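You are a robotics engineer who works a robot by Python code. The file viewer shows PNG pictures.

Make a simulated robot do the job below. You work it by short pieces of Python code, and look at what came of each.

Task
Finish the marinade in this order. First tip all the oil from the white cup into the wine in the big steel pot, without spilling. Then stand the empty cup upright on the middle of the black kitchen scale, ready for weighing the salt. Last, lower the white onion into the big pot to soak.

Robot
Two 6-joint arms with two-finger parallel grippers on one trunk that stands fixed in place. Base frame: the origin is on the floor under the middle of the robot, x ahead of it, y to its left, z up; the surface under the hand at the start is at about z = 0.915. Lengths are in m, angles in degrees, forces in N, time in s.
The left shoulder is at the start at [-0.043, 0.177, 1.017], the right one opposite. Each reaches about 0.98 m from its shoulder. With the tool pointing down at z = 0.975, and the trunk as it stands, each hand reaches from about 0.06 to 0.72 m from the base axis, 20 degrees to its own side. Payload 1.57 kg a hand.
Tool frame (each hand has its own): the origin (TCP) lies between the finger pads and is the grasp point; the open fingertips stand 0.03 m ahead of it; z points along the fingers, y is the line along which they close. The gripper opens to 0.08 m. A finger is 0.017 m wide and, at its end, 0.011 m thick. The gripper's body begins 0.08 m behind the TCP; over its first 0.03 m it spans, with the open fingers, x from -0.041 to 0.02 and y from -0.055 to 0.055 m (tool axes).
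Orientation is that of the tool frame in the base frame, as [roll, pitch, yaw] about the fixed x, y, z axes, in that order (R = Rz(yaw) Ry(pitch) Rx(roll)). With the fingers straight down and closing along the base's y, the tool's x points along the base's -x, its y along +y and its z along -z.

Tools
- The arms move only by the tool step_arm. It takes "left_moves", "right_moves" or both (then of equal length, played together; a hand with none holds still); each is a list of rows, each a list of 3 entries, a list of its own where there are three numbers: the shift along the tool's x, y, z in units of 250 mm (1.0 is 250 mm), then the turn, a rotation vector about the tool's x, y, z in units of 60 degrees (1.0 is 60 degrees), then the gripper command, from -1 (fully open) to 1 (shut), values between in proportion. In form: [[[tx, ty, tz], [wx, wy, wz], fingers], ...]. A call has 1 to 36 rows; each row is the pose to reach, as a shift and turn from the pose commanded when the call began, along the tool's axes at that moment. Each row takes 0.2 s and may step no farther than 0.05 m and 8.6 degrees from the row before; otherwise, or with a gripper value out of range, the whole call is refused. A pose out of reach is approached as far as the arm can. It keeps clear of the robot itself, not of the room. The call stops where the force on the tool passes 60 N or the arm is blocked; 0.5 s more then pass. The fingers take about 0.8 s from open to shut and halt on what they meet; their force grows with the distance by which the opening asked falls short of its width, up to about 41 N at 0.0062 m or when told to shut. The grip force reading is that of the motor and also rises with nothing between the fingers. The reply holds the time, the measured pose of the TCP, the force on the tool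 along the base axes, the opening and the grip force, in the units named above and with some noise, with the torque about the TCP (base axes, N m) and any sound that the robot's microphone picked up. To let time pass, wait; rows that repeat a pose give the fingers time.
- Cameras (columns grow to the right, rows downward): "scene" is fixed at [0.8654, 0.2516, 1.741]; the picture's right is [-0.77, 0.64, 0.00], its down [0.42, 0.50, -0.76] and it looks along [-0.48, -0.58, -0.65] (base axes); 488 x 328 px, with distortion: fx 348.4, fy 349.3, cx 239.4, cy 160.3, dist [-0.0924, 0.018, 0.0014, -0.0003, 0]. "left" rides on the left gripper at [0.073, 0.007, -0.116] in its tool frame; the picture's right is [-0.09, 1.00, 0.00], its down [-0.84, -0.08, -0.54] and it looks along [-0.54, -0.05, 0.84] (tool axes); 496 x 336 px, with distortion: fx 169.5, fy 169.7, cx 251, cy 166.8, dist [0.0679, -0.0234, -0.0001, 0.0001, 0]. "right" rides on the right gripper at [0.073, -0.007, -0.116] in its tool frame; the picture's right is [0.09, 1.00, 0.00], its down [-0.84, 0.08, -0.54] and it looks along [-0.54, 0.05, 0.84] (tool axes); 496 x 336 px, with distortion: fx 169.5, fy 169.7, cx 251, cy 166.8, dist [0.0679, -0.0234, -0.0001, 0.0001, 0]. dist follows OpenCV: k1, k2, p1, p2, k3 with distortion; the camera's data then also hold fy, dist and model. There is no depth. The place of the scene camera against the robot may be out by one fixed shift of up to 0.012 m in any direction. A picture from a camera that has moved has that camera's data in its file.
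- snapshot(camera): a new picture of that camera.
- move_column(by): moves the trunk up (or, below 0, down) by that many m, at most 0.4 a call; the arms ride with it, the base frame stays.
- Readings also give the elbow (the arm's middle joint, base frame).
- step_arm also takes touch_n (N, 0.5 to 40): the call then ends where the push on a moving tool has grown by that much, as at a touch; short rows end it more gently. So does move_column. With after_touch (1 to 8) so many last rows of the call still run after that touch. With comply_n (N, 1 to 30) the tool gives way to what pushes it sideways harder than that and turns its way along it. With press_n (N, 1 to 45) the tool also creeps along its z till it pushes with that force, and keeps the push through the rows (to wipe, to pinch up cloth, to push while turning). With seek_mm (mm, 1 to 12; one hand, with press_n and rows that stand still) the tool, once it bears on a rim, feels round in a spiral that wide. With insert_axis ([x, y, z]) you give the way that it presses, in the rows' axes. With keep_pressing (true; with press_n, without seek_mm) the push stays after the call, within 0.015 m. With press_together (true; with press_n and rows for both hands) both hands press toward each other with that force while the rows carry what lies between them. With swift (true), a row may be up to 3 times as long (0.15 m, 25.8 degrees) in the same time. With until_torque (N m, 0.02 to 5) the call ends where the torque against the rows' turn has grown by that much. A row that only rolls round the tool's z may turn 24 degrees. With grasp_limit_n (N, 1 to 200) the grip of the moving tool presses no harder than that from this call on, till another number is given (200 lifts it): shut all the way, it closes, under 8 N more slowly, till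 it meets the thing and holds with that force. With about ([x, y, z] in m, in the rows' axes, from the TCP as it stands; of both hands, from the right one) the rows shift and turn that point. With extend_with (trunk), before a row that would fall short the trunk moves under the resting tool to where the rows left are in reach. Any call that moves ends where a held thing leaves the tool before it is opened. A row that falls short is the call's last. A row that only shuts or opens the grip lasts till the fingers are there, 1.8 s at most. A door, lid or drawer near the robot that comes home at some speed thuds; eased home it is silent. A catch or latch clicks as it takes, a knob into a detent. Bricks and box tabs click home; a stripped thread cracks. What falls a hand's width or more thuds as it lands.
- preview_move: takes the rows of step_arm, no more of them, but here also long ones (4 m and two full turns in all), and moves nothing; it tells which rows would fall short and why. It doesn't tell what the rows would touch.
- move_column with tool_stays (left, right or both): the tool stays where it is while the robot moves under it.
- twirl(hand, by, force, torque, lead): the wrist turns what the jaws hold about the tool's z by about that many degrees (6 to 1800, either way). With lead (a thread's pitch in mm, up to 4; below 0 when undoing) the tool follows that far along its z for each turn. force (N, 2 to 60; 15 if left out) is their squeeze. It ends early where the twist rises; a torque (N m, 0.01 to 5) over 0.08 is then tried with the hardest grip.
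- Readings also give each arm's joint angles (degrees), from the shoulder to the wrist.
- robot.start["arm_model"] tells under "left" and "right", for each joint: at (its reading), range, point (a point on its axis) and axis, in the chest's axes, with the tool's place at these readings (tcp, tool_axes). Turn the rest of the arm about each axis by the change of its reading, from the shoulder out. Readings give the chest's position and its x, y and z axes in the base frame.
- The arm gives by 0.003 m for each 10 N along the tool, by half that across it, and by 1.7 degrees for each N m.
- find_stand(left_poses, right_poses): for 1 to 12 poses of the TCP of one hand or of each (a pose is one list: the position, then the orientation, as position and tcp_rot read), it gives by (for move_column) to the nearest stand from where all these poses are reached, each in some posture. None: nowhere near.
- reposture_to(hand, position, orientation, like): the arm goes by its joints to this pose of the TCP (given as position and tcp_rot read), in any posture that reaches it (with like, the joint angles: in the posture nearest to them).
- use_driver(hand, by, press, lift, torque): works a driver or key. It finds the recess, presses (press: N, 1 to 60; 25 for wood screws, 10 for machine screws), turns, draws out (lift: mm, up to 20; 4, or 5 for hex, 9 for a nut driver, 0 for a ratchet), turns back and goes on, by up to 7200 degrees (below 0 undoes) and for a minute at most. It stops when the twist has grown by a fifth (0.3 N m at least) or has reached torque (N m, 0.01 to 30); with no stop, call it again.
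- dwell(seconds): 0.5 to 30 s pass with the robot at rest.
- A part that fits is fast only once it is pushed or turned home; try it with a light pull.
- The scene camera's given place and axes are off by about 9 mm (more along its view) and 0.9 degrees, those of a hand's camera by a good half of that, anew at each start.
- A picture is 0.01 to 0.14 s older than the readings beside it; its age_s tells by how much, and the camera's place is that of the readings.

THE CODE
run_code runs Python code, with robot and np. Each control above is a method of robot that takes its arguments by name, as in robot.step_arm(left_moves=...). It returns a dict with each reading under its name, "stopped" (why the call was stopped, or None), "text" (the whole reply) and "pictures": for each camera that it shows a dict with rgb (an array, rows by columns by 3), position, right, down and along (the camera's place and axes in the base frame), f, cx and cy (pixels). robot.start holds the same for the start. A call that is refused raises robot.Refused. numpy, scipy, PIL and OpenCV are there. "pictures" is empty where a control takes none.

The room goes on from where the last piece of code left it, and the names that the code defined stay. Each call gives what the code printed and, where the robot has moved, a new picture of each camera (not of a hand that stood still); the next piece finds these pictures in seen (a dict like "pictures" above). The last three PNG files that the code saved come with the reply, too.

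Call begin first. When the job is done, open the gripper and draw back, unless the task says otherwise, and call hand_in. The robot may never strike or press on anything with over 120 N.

Request:
begin()

```text
The code runs in /workdir/runs/start0.
time_s: 0.0
left_position: [0.2816, -0.0551, 1.3677]
left_tcp_rot: [180.0, 0.0, 179.9]
left_ft_force: [1.0, -0.6, -0.1]
left_wrist_torque: [-0.03, 0.01, 0.0]
left_gripper_width: 0.0799
left_gripper_force: 0.1
left_joint angles: [-42.3, 13.3, 0.0, 31.3, -4.6, 85.0, 42.5]
left_elbow: [0.0569, 0.1199, 1.3447]
right_position: [0.2711, -0.3871, 1.3674]
right_tcp_rot: [-180.0, 0.0, -179.9]
right_ft_force: [0.1, 0.6, -0.1]
right_wrist_torque: [0.02, -0.02, -0.01]
right_gripper_width: 0.0799
right_gripper_force: 0.1
right_joint angles: [40.9, 7.8, 0.0, 33.8, 4.4, 84.8, -41.1]
right_elbow: [0.0327, -0.2069, 1.3505]
trunk travel left (down, up): [-0.297, 0.031]
chest position: [-0.0714, 0.0003, 1.0195]
chest axes: [[0.993, 0.0002, -0.1181], [-0.0002, 1.0, 0.0], [0.1181, 0.0, 0.993]]
at 0 s; pictures: scene, right, left
```

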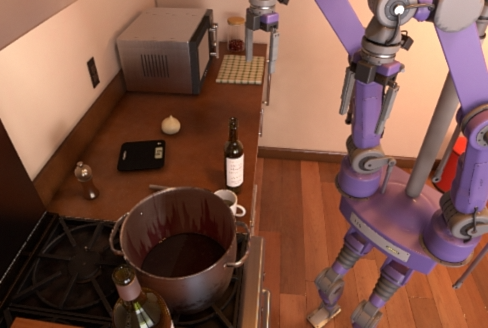

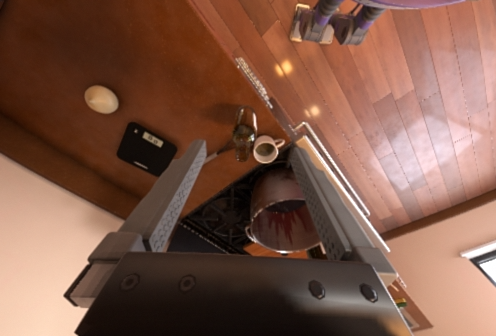

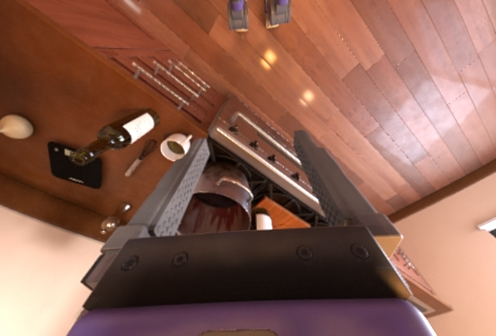

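```python
import numpy as np, cv2, json
from PIL import Image
s=robot.start
print(s.keys())
for k,p in s['pictures'].items():
    print(k,{a:b for a,b in p.items() if a!='rgb'})
    Image.fromarray(p['rgb']).resize((p['rgb'].shape[1]*3,p['rgb'].shape[0]*3),Image.BICUBIC).save(k+'.png')
print(s['arm_model'])
print(s['text'])
```

```text
dict_keys(['stopped', 'text', 'time_s', 'left_position', 'left_tcp_rot', 'left_ft_force', 'left_wrist_torque', 'left_gripper_width', 'left_gripper_force', 'left_joint angles', 'left_elbow', 'right_position', 'right_tcp_rot', 'right_ft_force', 'right_wrist_torque', 'right_gripper_width', 'right_gripper_force', 'right_joint angles', 'right_elbow', 'trunk travel left (down, up)', 'chest position', 'chest axes', 'pictures', 'arm_model'])
scene {'position': array([0.8654, 0.2516, 1.741 ]), 'right': array([-0.7676,  0.6409,  0.    ]), 'down': array([ 0.4194,  0.5023, -0.7562]), 'along': array([-0.4847, -0.5805, -0.6543]), 'f': 348.4, 'cx': 239.4, 'cy': 160.3, 'fy': 349.3, 'dist': array([-0.0924,  0.018 ,  0.0014, -0.0003,  0.    ]), 'model': 'radial', 'age_s': 0.042}
right {'position': array([ 0.1984, -0.393 ,  1.4835]), 'right': array([-9.120e-02,  9.958e-01,  7.000e-04]), 'down': array([0.8367, 0.0762, 0.5424]), 'along': array([ 0.54  ,  0.0501, -0.8402]), 'f': 169.5, 'cx': 251.0, 'cy': 166.8, 'fy': 169.7, 'dist': array([ 0.0679, -0.0234, -0.0001,  0.0001,  0.    ]), 'model': 'radial', 'age_s': 0.051}
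left {'position': array([ 0.2086, -0.0475,  1.4849]), 'right': array([9.120e-02, 9.958e-01, 6.000e-04]), 'down': array([ 0.837 , -0.0771,  0.5417]), 'along': array([ 0.5395, -0.0489, -0.8406]), 'f': 169.5, 'cx': 251.0, 'cy': 166.8, 'fy': 169.7, 'dist': array([ 0.0679, -0.0234, -0.0001,  0.0001,  0.    ]), 'model': 'radial', 'age_s': 0.019}
{'left': {'at': [-42.27, 13.33, 0.0, 31.26, -4.57, 84.98, 42.48], 'range': [[-129.0, 129.0], [-52.0, 84.0], [0.0, 0.0], [28.0, 167.0], [-164.0, 164.0], [-115.0, 115.0], [-172.0, 172.0]], 'point': [[0.03, 0.1766, -0.1619], [0.03, 0.1766, 0.0], [0.0476, 0.1606, 0.1002], [0.0886, 0.1233, 0.334], [0.2102, 0.0127, 0.6047], [0.2842, -0.0545, 0.6047], [0.2919, -0.0545, 0.5402]], 'axis': [[0.0, 0.0, 1.0], [0.0, 0.0, 0.0], [0.0, 0.0, 0.0], [0.0, 0.0, 0.0], [-0.74, 0.6726, 0.0], [0.6705, 0.7376, 0.0797], [-0.1181, 0.0001, 0.993]], 'slides': [False, False, False, False, False, False, False], 'tcp': [0.3102, -0.0545, 0.3863], 'tool_axes': [[-0.993, -0.0002, -0.1181], [-0.0002, 1.0, -0.0001], [0.1181, -0.0001, -0.993]]}, 'right': {'at': [40.89, 7.77, 0.0, 33.78, 4.44, 84.84, -41.08], 'range': [[-129.0, 129.0], [-52.0, 84.0], [0.0, 0.0], [28.0, 167.0], [-164.0, 164.0], [-115.0, 115.0], [-172.0, 172.0]], 'point': [[0.03, -0.1766, -0.1619], [0.03, -0.1766, 0.0], [0.0405, -0.1857, 0.102], [0.0651, -0.2069, 0.3401], [0.1982, -0.3222, 0.6034], [0.2738, -0.3877, 0.6034], [0.2815, -0.3877, 0.5388]], 'axis': [[0.0, 0.0, -1.0], [0.0, 0.0, 0.0], [0.0, 0.0, 0.0], [0.0, 0.0, 0.0], [0.756, -0.6546, 0.0], [0.6526, 0.7538, 0.0773], [0.1184, -0.0006, -0.993]], 'slides': [False, False, False, False, False, False, False], 'tcp': [0.2999, -0.3878, 0.3849], 'tool_axes': [[-0.993, 0.0001, -0.1184], [0.0001, 1.0, -0.0006], [0.1184, -0.0006, -0.993]]}}
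time_s: 0.0
left_position: [0.2816, -0.0551, 1.3677]
left_tcp_rot: [180.0, 0.0, 179.9]
left_ft_force: [1.0, -0.6, -0.1]
left_wrist_torque: [-0.03, 0.01, 0.0]
left_gripper_width: 0.0799
left_gripper_force: 0.1
left_joint angles: [-42.3, 13.3, 0.0, 31.3, -4.6, 85.0, 42.5]
left_elbow: [0.0569, 0.1199, 1.3447]
right_position: [0.2711, -0.3871, 1.3674]
right_tcp_rot: [-180.0, 0.0, -179.9]
right_ft_force: [0.1, 0.6, -0.1]
right_wrist_torque: [0.02, -0.02, -0.01]
right_gripper_width: 0.0799
right_gripper_force: 0.1
right_joint angles: [40.9, 7.8, 0.0, 33.8, 4.4, 84.8, -41.1]
right_elbow: [0.0327, -0.2069, 1.3505]
trunk travel left (down, up): [-0.297, 0.031]
chest position: [-0.0714, 0.0003, 1.0195]
chest axes: [[0.993, 0.0002, -0.1181], [-0.0002, 1.0, 0.0], [0.1181, 0.0, 0.993]]
at 0 s; pictures: scene.png, right.png, left.png
```

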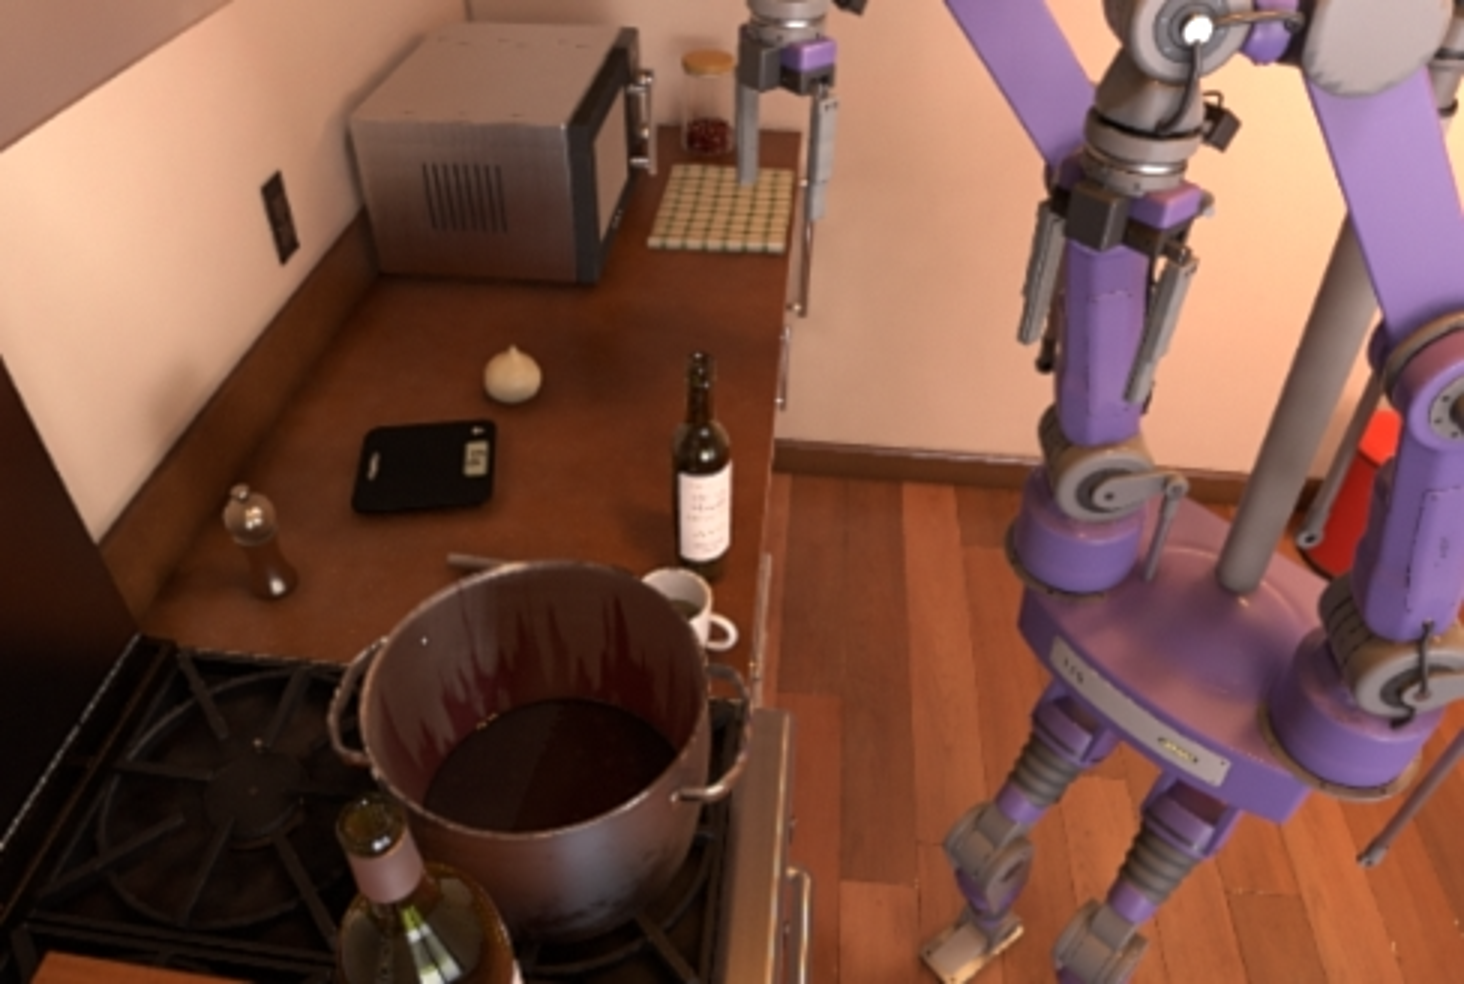

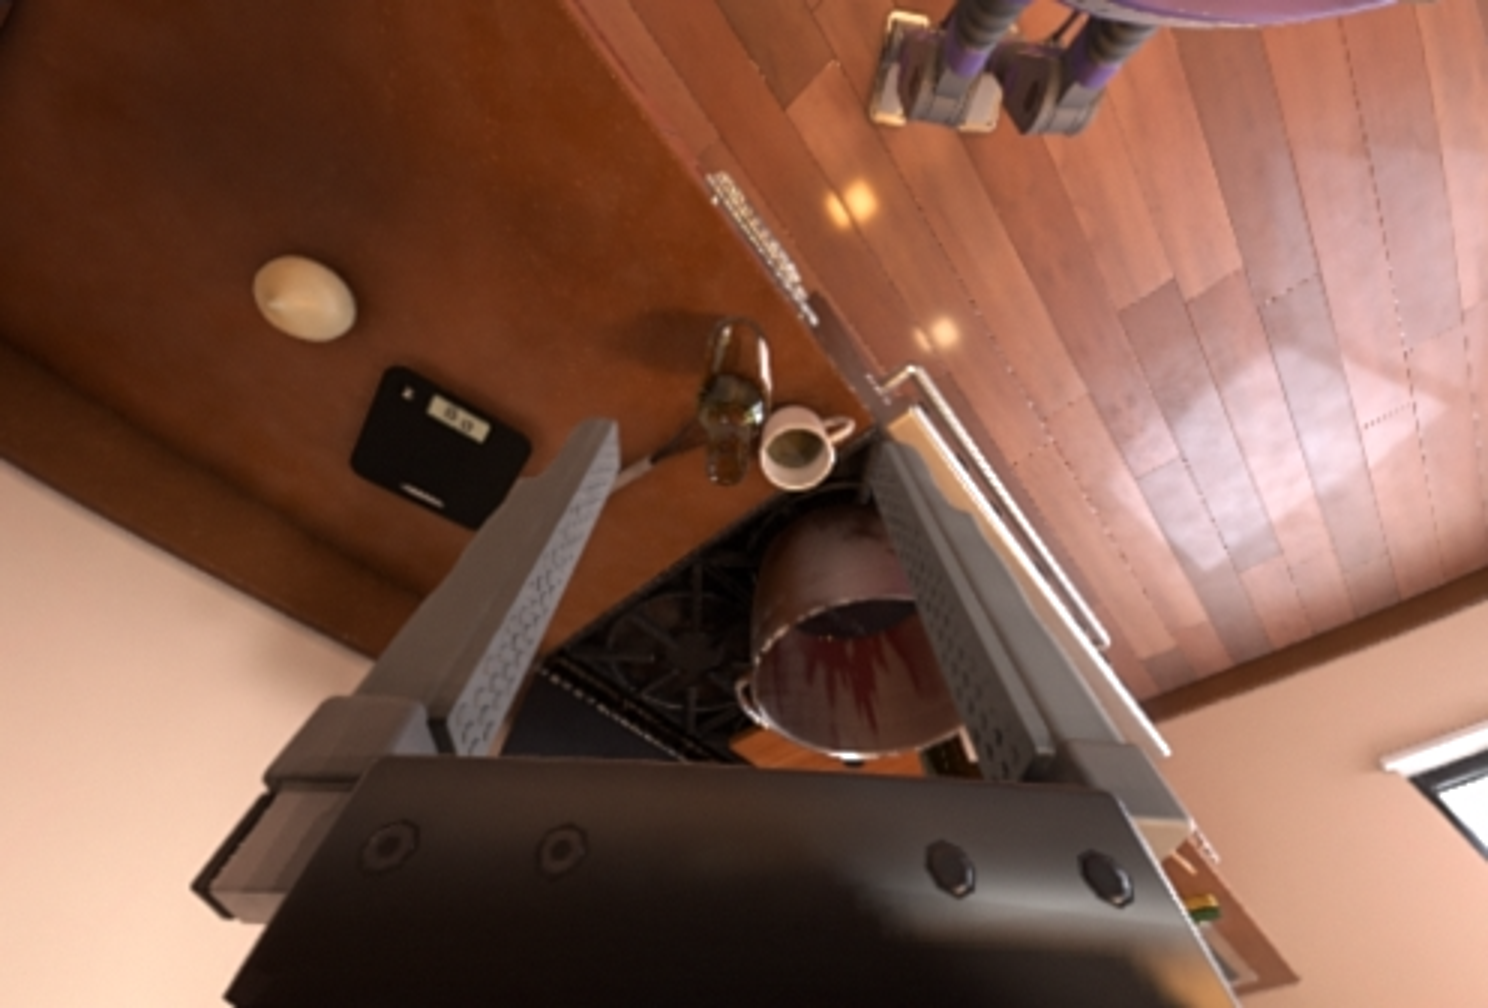

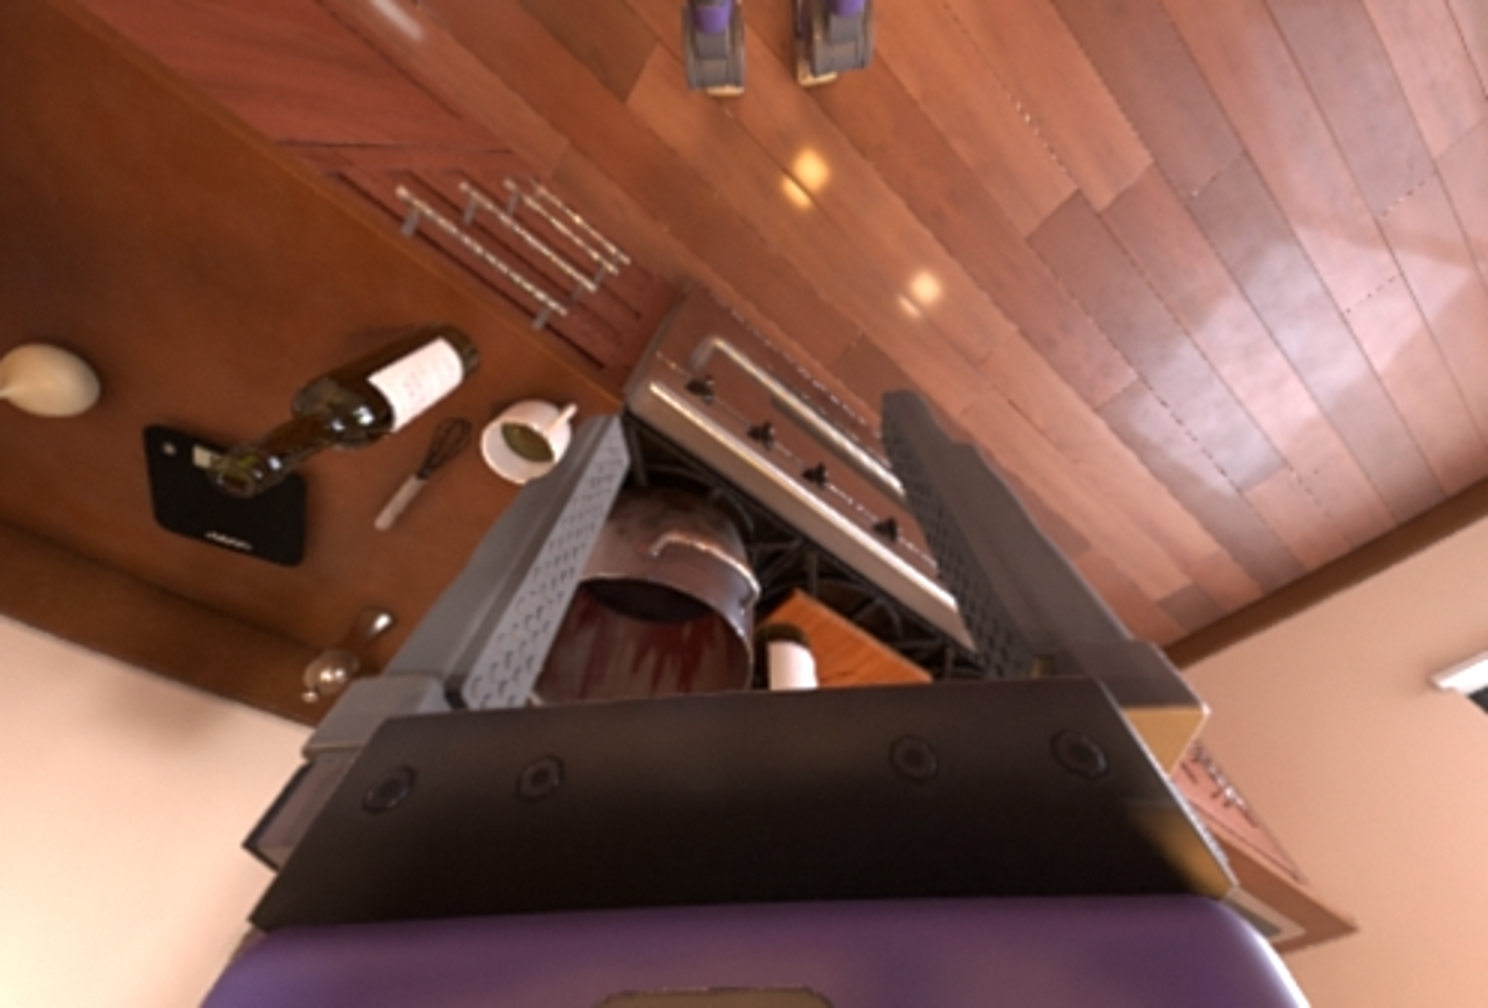

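```python
from scipy.spatial.transform import Rotation as Rot
np.set_printoptions(precision=4,suppress=True)
def K(p): return np.array([[p['f'],0,p['cx']],[0,p['fy'],p['cy']],[0,0,1.]])
def Rc(p):
    M=np.array([p['right'],p['down'],p['along']]).T
    u,_,v=np.linalg.svd(M); return u@v
def ray(p,uv):
    x=cv2.undistortPointsIter(np.array([[uv]],float),K(p),np.array(p['dist'],float),None,None,(3,50,1e-9))[0,0]
    d=Rc(p)@np.array([x[0],x[1],1]); return np.array(p['position']),d/np.linalg.norm(d)
def onz(p,uv,z):
    o,d=ray(p,uv); return o+d*(z-o[2])/d[2]
def proj(p,X):
    X=np.atleast_2d(X); c=(X-p['position'])@Rc(p)
    return cv2.projectPoints(c,np.zeros(3),np.zeros(3),K(p),np.array(p['dist'],float))[0][:,0]
def tri(*obs):
    A=np.zeros((3,3));b=np.zeros(3);rs=[]
    for p,uv in obs:
        o,d=ray(p,uv);M=np.eye(3)-np.outer(d,d);A+=M;b+=M@o;rs.append((o,M))
    X=np.linalg.solve(A,b); return X,[round(float(np.linalg.norm(M@(X-o))),4) for o,M in rs]
def u3(x,y,k=3): return ((x+.5)/k-.5,(y+.5)/k-.5)
P0=s['pictures'];S,L,R=P0['scene'],P0['left'],P0['right']
print('onion',tri((S,u3(513,378)),(R,u3(305,298)),(L,u3(48,380))))
print('onion tip',tri((S,u3(513,347)),(R,u3(275,301))))
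print('cup rim',tri((S,u3(675,594)),(R,u3(797,457)),(L,u3(517,450))))
print('bottle top',tri((S,u3(701,358)),(R,u3(727,470)),(L,u3(232,477))))
print('scale disp',tri((S,u3(477,459)),(R,u3(459,418))))
print('scale logo',tri((S,u3(375,465)),(R,u3(423,495)),(L,u3(229,541))))
print('whisk end',tri((S,u3(450,560)),(L,u3(381,525))))
for n,uv in dict(a=(368,428),b=(496,420),c=(493,502),d=(352,513)).items(): print(n,onz(S,u3(*uv),0.935))
def crop(p,box,k,name):
    x0,y0,x1,y1=box
    Image.fromarray(p['rgb'][y0:y1,x0:x1]).resize(((x1-x0)*k,(y1-y0)*k),Image.BICUBIC).save(name)
crop(S,(100,100,280,328),5,'a.png');crop(R,(215,90,345,270),6,'b.png');crop(L,(110,100,280,240),7,'c.png')
```

```text
onion (array([ 0.3436, -0.8138,  0.937 ]), [0.0084, 0.0103, 0.006])
onion tip (array([ 0.3411, -0.8032,  0.9874]), [0.0053, 0.0053])
cup rim (array([ 0.4465, -0.3222,  0.9868]), [0.0046, 0.008, 0.0079])
bottle top (array([ 0.3545, -0.3933,  1.1902]), [0.0066, 0.0086, 0.0066])
scale disp (array([ 0.4658, -0.7   ,  0.9307]), [0.0075, 0.0075])
scale logo (array([ 0.568 , -0.7646,  0.9343]), [0.0054, 0.0098, 0.0065])
whisk end (array([ 0.5677, -0.5805,  0.9103]), [0.0027, 0.0027])
a [ 0.5431 -0.8289  0.935 ]
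b [ 0.4092 -0.7375  0.935 ]
c [ 0.4921 -0.6041  0.935 ]
d [ 0.6279 -0.6929  0.935 ]
at 0 s; pictures: a.png, b.png, c.png
```

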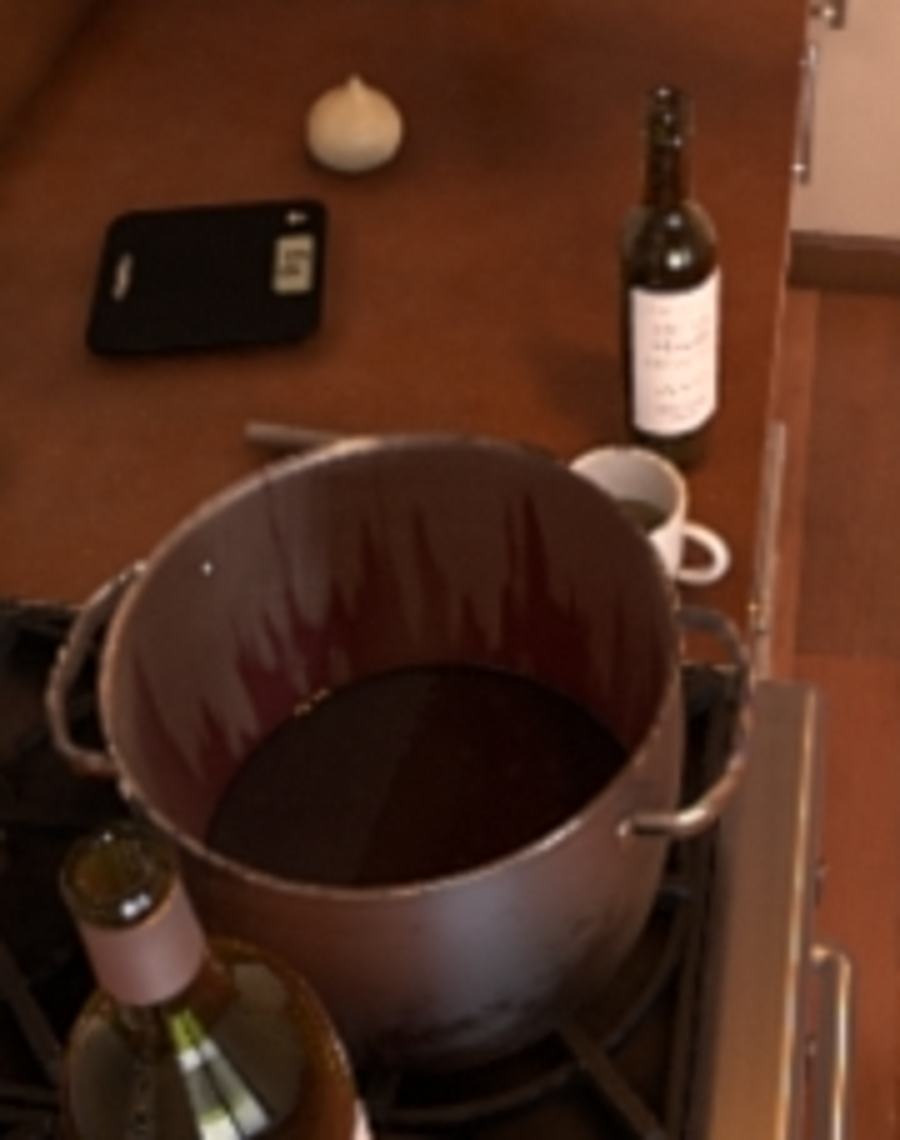

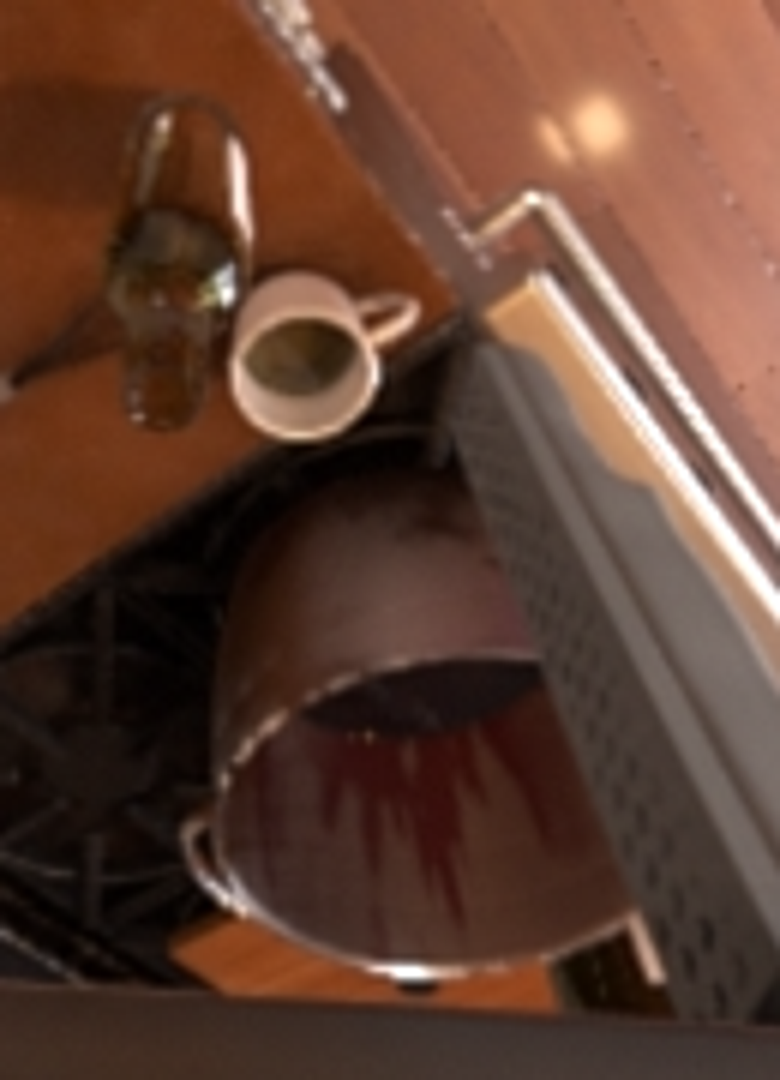

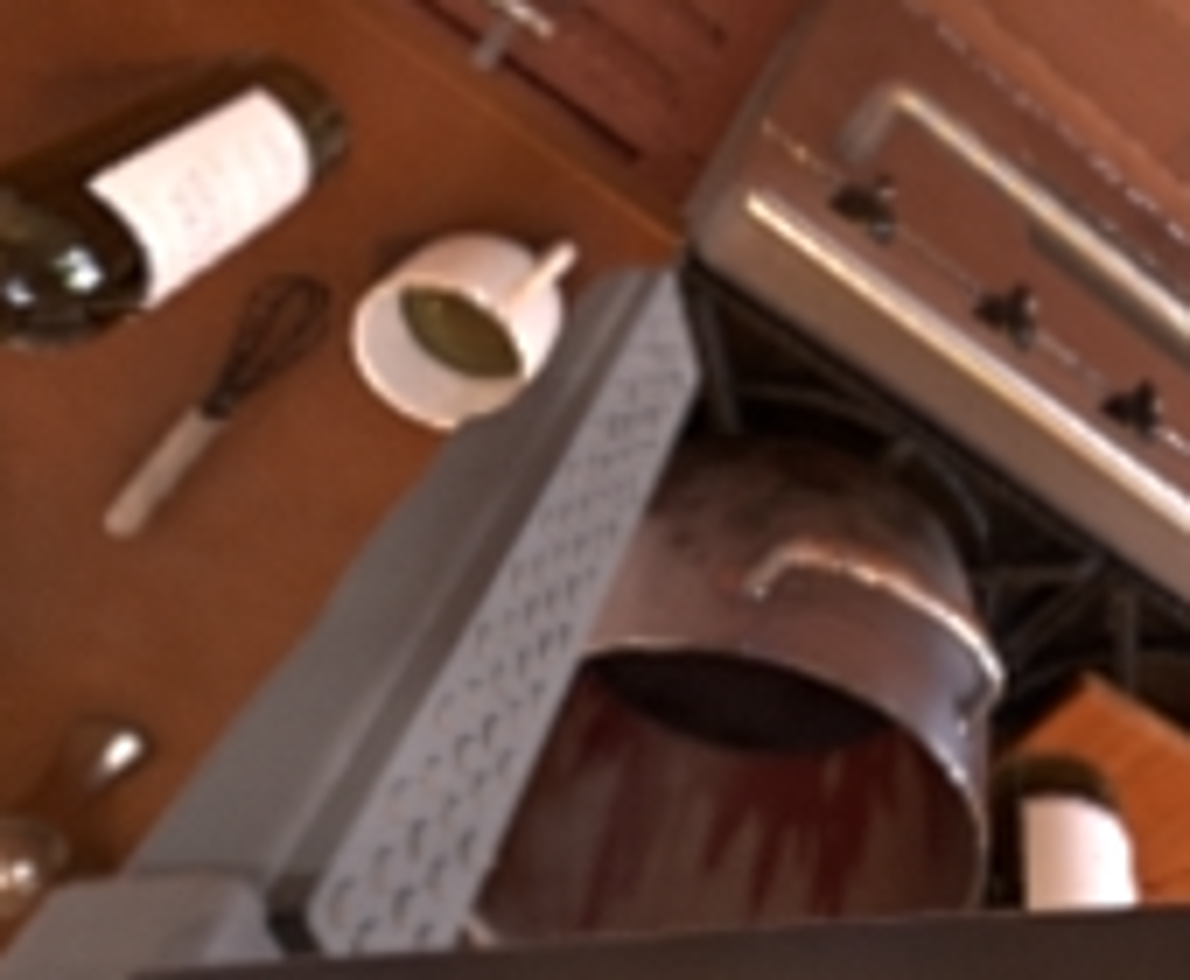

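```python
from scipy.optimize import least_squares
def cp(box,k,pts): return [(box[0]+(x+.5)/k-.5,box[1]+(y+.5)/k-.5) for x,y in pts]
def fitcirc(obs,x0):
    def f(x):
        r=[]
        for p,pts in obs:
            for uv in pts:
                X=onz(p,uv,x[2]); r.append(np.hypot(X[0]-x[0],X[1]-x[1])-x[3])
        return r
    o=least_squares(f,x0); return o.x,np.abs(o.fun).max()
potS=cp((100,100),5,[(105,700),(140,570),(250,478),(400,438),(550,462),(650,550),(678,650),(640,750),(540,845),(400,892),(250,875),(150,810)])
potR=cp((215,90),6,[(218,830),(235,765),(320,695),(420,662),(520,655),(240,900),(320,955),(420,973),(520,965),(620,925)])
potL=cp((110,100),7,[(600,652),(700,643),(800,662),(900,720),(960,785),(982,850)])
print('pot',fitcirc([(S,potS),(R,potR),(L,potL)],[.6,-.2,1.1,.13]))
cupS=cp((100,100),5,[(575,463),(600,451),(630,447),(665,460),(686,490),(684,515)])
cupR=cp((215,90),6,[(230,370),(250,325),(300,307),(355,325),(381,375),(360,420),(305,443),(250,420)])
cupL=cp((110,100),7,[(353,335),(370,290),(420,273),(480,295),(525,350),(440,428),(385,400)])
print('cup',fitcirc([(S,cupS),(R,cupR),(L,cupL)],[.45,-.32,1.0,.04]))
print('cup',fitcirc([(R,cupR),(L,cupL)],[.45,-.32,1.0,.04]))
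print('handle',tri((S,cp((100,100),5,[(727,558)])[0]),(R,cp((215,90),6,[(418,303)])[0]),(L,cp((110,100),7,[(570,247)])[0])))
print('bottle2 top S', [onz(S,u3(372,825),z) for z in (1.2,1.25,1.3)])
print('edge',[onz(S,u3(*uv),.915) for uv in [(800,135),(775,420),(752,660)]])
print('stove edge',[onz(S,u3(*uv),.915) for uv in [(150,640),(340,665),(750,700)]])
print('wall',[onz(S,u3(*uv),.915) for uv in [(140,620),(378,275)]])
print('microwave',[onz(S,u3(*uv),.915) for uv in [(378,275),(598,283)]])
```

```text
pot (array([ 0.6569, -0.2161,  1.1181,  0.1317]), np.float64(0.011549053505512746))
cup (array([ 0.4536, -0.3207,  0.9819,  0.0424]), np.float64(0.009206991849867265))
cup (array([ 0.4495, -0.321 ,  0.9893,  0.0418]), np.float64(0.008916394962339723))
handle (array([ 0.4148, -0.262 ,  0.9537]), [0.002, 0.0071, 0.0079])
bottle2 top S [array([ 0.8146, -0.1244,  1.2   ]), array([ 0.8193, -0.0897,  1.25  ]), array([ 0.824 , -0.0549,  1.3   ])]
edge [array([-0.5465, -1.1878,  0.915 ]), array([ 0.1195, -0.5288,  0.915 ]), array([ 0.404 , -0.2492,  0.915 ])]
stove edge [array([ 0.8766, -0.6713,  0.915 ]), array([ 0.7313, -0.5107,  0.915 ]), array([ 0.4385, -0.2128,  0.915 ])]
wall [array([ 0.8763, -0.7072,  0.915 ]), array([ 0.3484, -1.2159,  0.915 ])]
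microwave [array([ 0.3484, -1.2159,  0.915 ]), array([ 0.0957, -0.9647,  0.915 ])]
at 0 s; pictures: none, as the robot has not moved
```

```python
from scipy.spatial.transform import Slerp
last=dict(s)
grip={'left':-1.,'right':-1.}
def upd(r):
    for k,v in r.items():
        if k!='pictures': last[k]=v
    return r
def pose(h): return np.array(last[h+'_position'],float),Rot.from_euler('xyz',last[h+'_tcp_rot'],degrees=True)
def ori(head,pitch,roll=0):
    # tool z: heading 'head', pitched down by 'pitch'; roll 0 = camera below / on the near side
    hd=np.radians(head);a=np.radians(pitch)
    hv=np.array([np.cos(hd),np.sin(hd),0]);z=hv*np.cos(a)-np.array([0,0,1.])*np.sin(a)
    y=np.array([-hv[1],hv[0],0]);x=np.cross(y,z)
    return Rot.from_matrix(np.array([x,y,z]).T)*Rot.from_euler('z',roll,degrees=True)
def eul(Rr): return [float(v) for v in Rr.as_euler('xyz',degrees=True)]
def mkrows(p0,R0,poses,g):
    gs=g if hasattr(g,'__len__') else [g]*len(poses)
    return [[(R0.inv().apply(p-p0)/.25).tolist(),(np.degrees((R0.inv()*Rr).as_rotvec())/60).tolist(),float(gg)] for (p,Rr),gg in zip(poses,gs)]
def interp(p0,R0,p1,R1,v=.03,w=6,ease=True,n=None):
    d=np.linalg.norm(p1-p0);a=np.degrees((R0.inv()*R1).magnitude())
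    if n is None: n=int(max(2,np.ceil(max(d/v,a/w)*(1.57 if ease else 1))))
    t=np.arange(1,n+1)/n
    if ease: t=.5-.5*np.cos(np.pi*t)
    rv=(R0.inv()*R1).as_rotvec()
    return [(p0+(p1-p0)*u,R0*Rot.from_rotvec(rv*u)) for u in t]
def rep(h,r=None):
    print(h,'t',last['time_s'],'pos',last[h+'_position'],'rot',last[h+'_tcp_rot'],'F',last[h+'_ft_force'],'T',last[h+'_wrist_torque'],'w',last[h+'_gripper_width'],'gf',last[h+'_gripper_force'],'J',last[h+'_joint angles'],'stop',last['stopped'])
def play(h,poses,g=None,**kw):
    if g is not None: grip[h]=g
    r=None
    for i in range(0,len(poses),36):
        p0,R0=pose(h) if i==0 else poses[i-1]
        r=upd(robot.step_arm(**{h+'_moves':mkrows(p0,R0,poses[i:i+36],grip[h])},**kw))
        if r['stopped']: break
    rep(h); return r
def go(h,p1,R1=None,v=.04,w=7,g=None,n=None,ease=True,**kw):
    p0,R0=pose(h)
    return play(h,interp(p0,R0,np.array(p1,float),R0 if R1 is None else R1,v,w,ease,n),g,**kw)
def prev(h,poses):
    p0,R0=pose(h)
    r=robot.preview_move(**{h+'_moves':mkrows(p0,R0,[(np.array(p,float),Rr) for p,Rr in poses],grip[h])})
    print(r['text']); return r
print(eul(ori(0,90)))
prev('right',[([.43,-.29,1.2],ori(-60,40)),([.425,-.28,.96],ori(-60,40))])
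prev('right',[([.47,-.67,1.2],ori(-45,40)),([.48,-.68,.98],ori(-45,40))])
prev('right',[([.34,-.81,1.2],ori(-60,60)),([.34,-.81,.96],ori(-60,75))])
prev('right',[([.6,-.216,1.25],ori(0,75)),([.64,-.216,.98],ori(0,90))])
print(robot.find_stand(right_poses=[[.66,-.216,1.2]+eul(ori(0,90)),[.66,-.216,.98]+eul(ori(0,90))])['text'])
```

```text
[180.0, 0.0, 180.0]
right hand would fall short: row 1, 2 (row 1: the arm would meet the other arm; short by 0.004 m and 1.0 degrees; another posture of the arm reaches the last pose; with extend_with the robot looks for a place from which the rows are in reach)
every row is in reach
every row is in reach
right hand would fall short: row 1 (row 1: the arm can't take that pose from this posture; short by 0.024 m and 1.0 degrees; another posture of the arm reaches the last pose; with extend_with the robot looks for a place from which the rows are in reach)
by: None
at 0 s; pictures: scene
```

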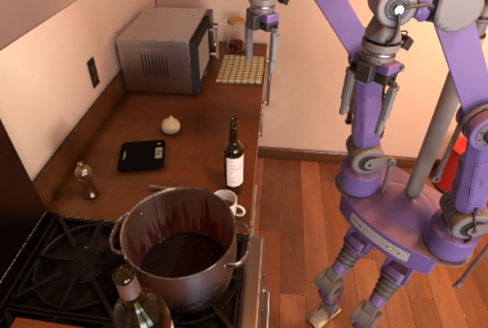

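```python
go('left',[.22,.30,1.37],ori(20,90))
go('right',[.40,-.24,1.30],ori(-60,75))
views={}
views['v1']=robot.snapshot(camera='right')['pictures']['right']
go('right',[.40,-.24,1.12],ori(-60,75))
views['v2']=robot.snapshot(camera='right')['pictures']['right']
def big(p,name,k=3): Image.fromarray(p['rgb']).resize((p['rgb'].shape[1]*k,p['rgb'].shape[0]*k),Image.BICUBIC).save(name)
big(views['v1'],'a.png');big(views['v2'],'b.png')
```

```text
left t 3.4 pos [0.2192, 0.3015, 1.3685] rot [-179.6, 0.1, -160.2] F [0.1, -1.1, -0.5] T [0.02, -0.01, 0.0] w 0.0799 gf 0.1 J [33.1, -8.8, 0.0, 35.0, 4.0, 84.3, -13.5] stop None
right t 6.5 pos [0.4007, -0.2398, 1.2993] rot [-179.9, 15.3, 120.1] F [-0.8, 0.5, 0.0] T [-0.03, 0.02, 0.0] w 0.0799 gf 0.1 J [2.2, 0.8, 0.0, 51.6, -13.2, 75.4, 60.3] stop None
right t 8.4 pos [0.3997, -0.2409, 1.1193] rot [179.9, 14.8, 120.0] F [-0.3, 0.6, -0.1] T [0.0, 0.0, 0.02] w 0.0799 gf 0.1 J [2.4, -7.2, 0.0, 86.1, -12.5, 75.4, 60.0] stop None
at 8 s; pictures: scene, right, left, a.png, b.png
```

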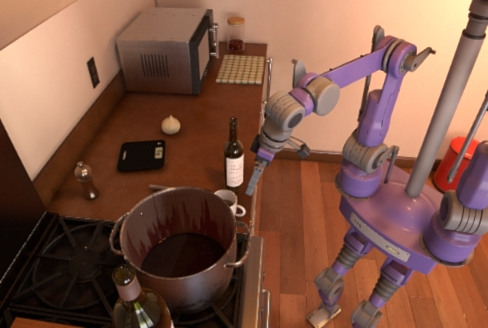

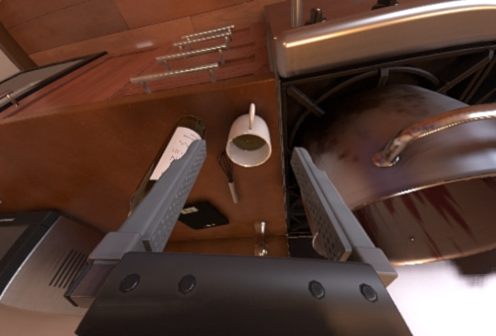

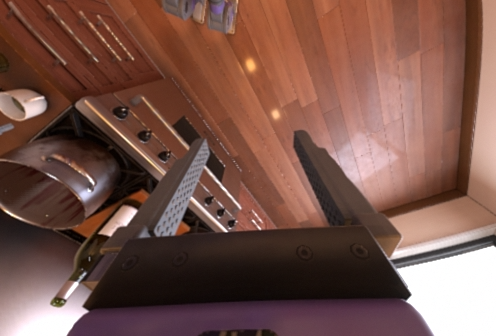

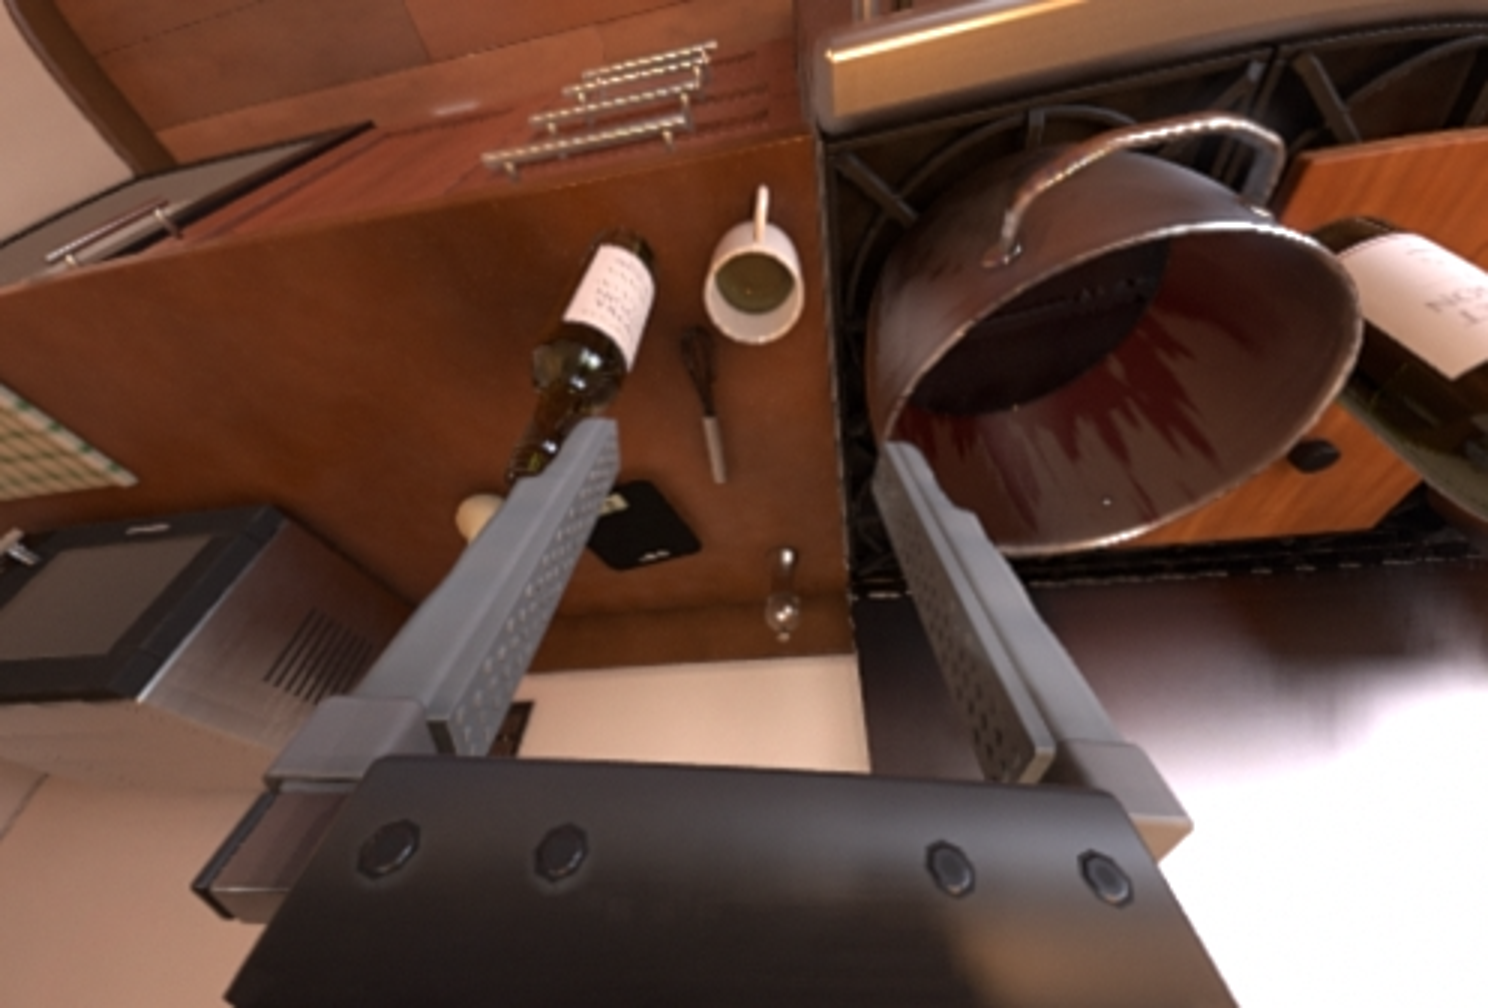

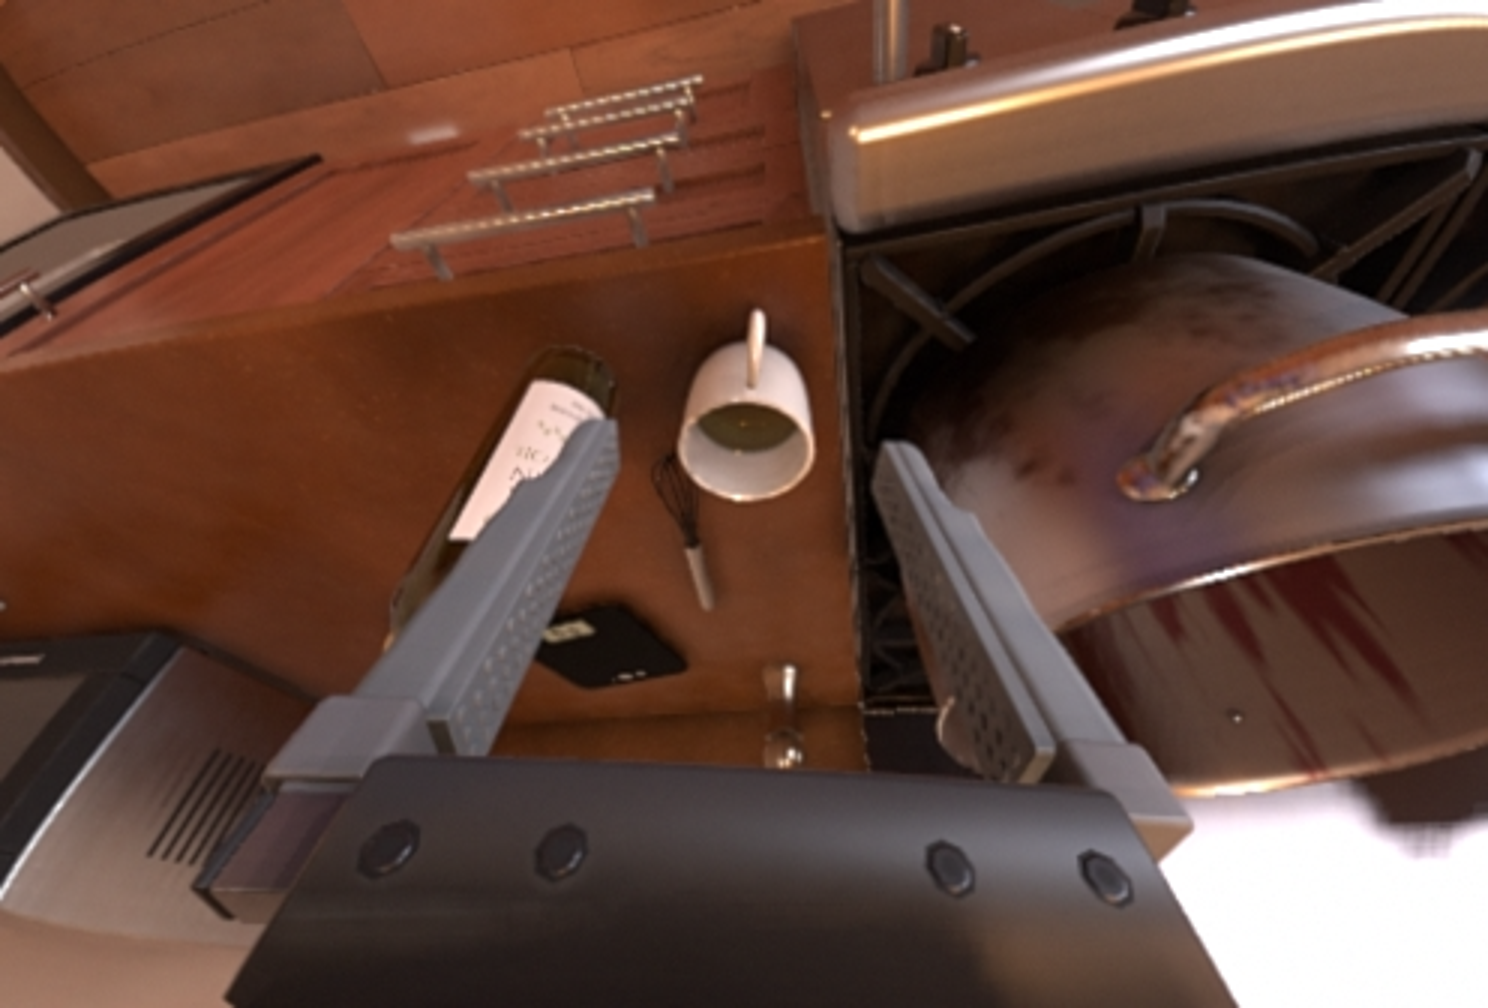

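```python
go('right',[.35,-.25,1.10],ori(-20,65))
views['v3']=robot.snapshot(camera='right')['pictures']['right']
prev('right',[([.345,-.26,1.01],ori(-5,50))])
go('right',[.345,-.26,1.01],ori(-5,50))
views['v4']=robot.snapshot(camera='right')['pictures']['right']
crop(views['v2'],(210,90,290,180),10,'a.png')
big(views['v3'],'b.png');big(views['v4'],'c.png')
```

```text
right t 10.9 pos [0.3513, -0.2489, 1.1005] rot [179.7, 24.9, 159.7] F [0.4, 0.5, -0.8] T [0.0, -0.02, 0.01] w 0.0799 gf 0.0 J [8.7, -24.7, 0.0, 89.0, -4.2, 58.8, 13.1] stop None
every row is in reach
right t 12.2 pos [0.3425, -0.259, 1.0124] rot [-179.9, 40.1, 174.9] F [-0.1, 0.0, -0.2] T [0.01, 0.02, 0.01] w 0.0799 gf 0.0 J [17.5, -28.1, 0.0, 110.7, 13.3, 44.7, -17.7] stop None
at 12 s; pictures: scene, right, a.png, b.png, c.png
```

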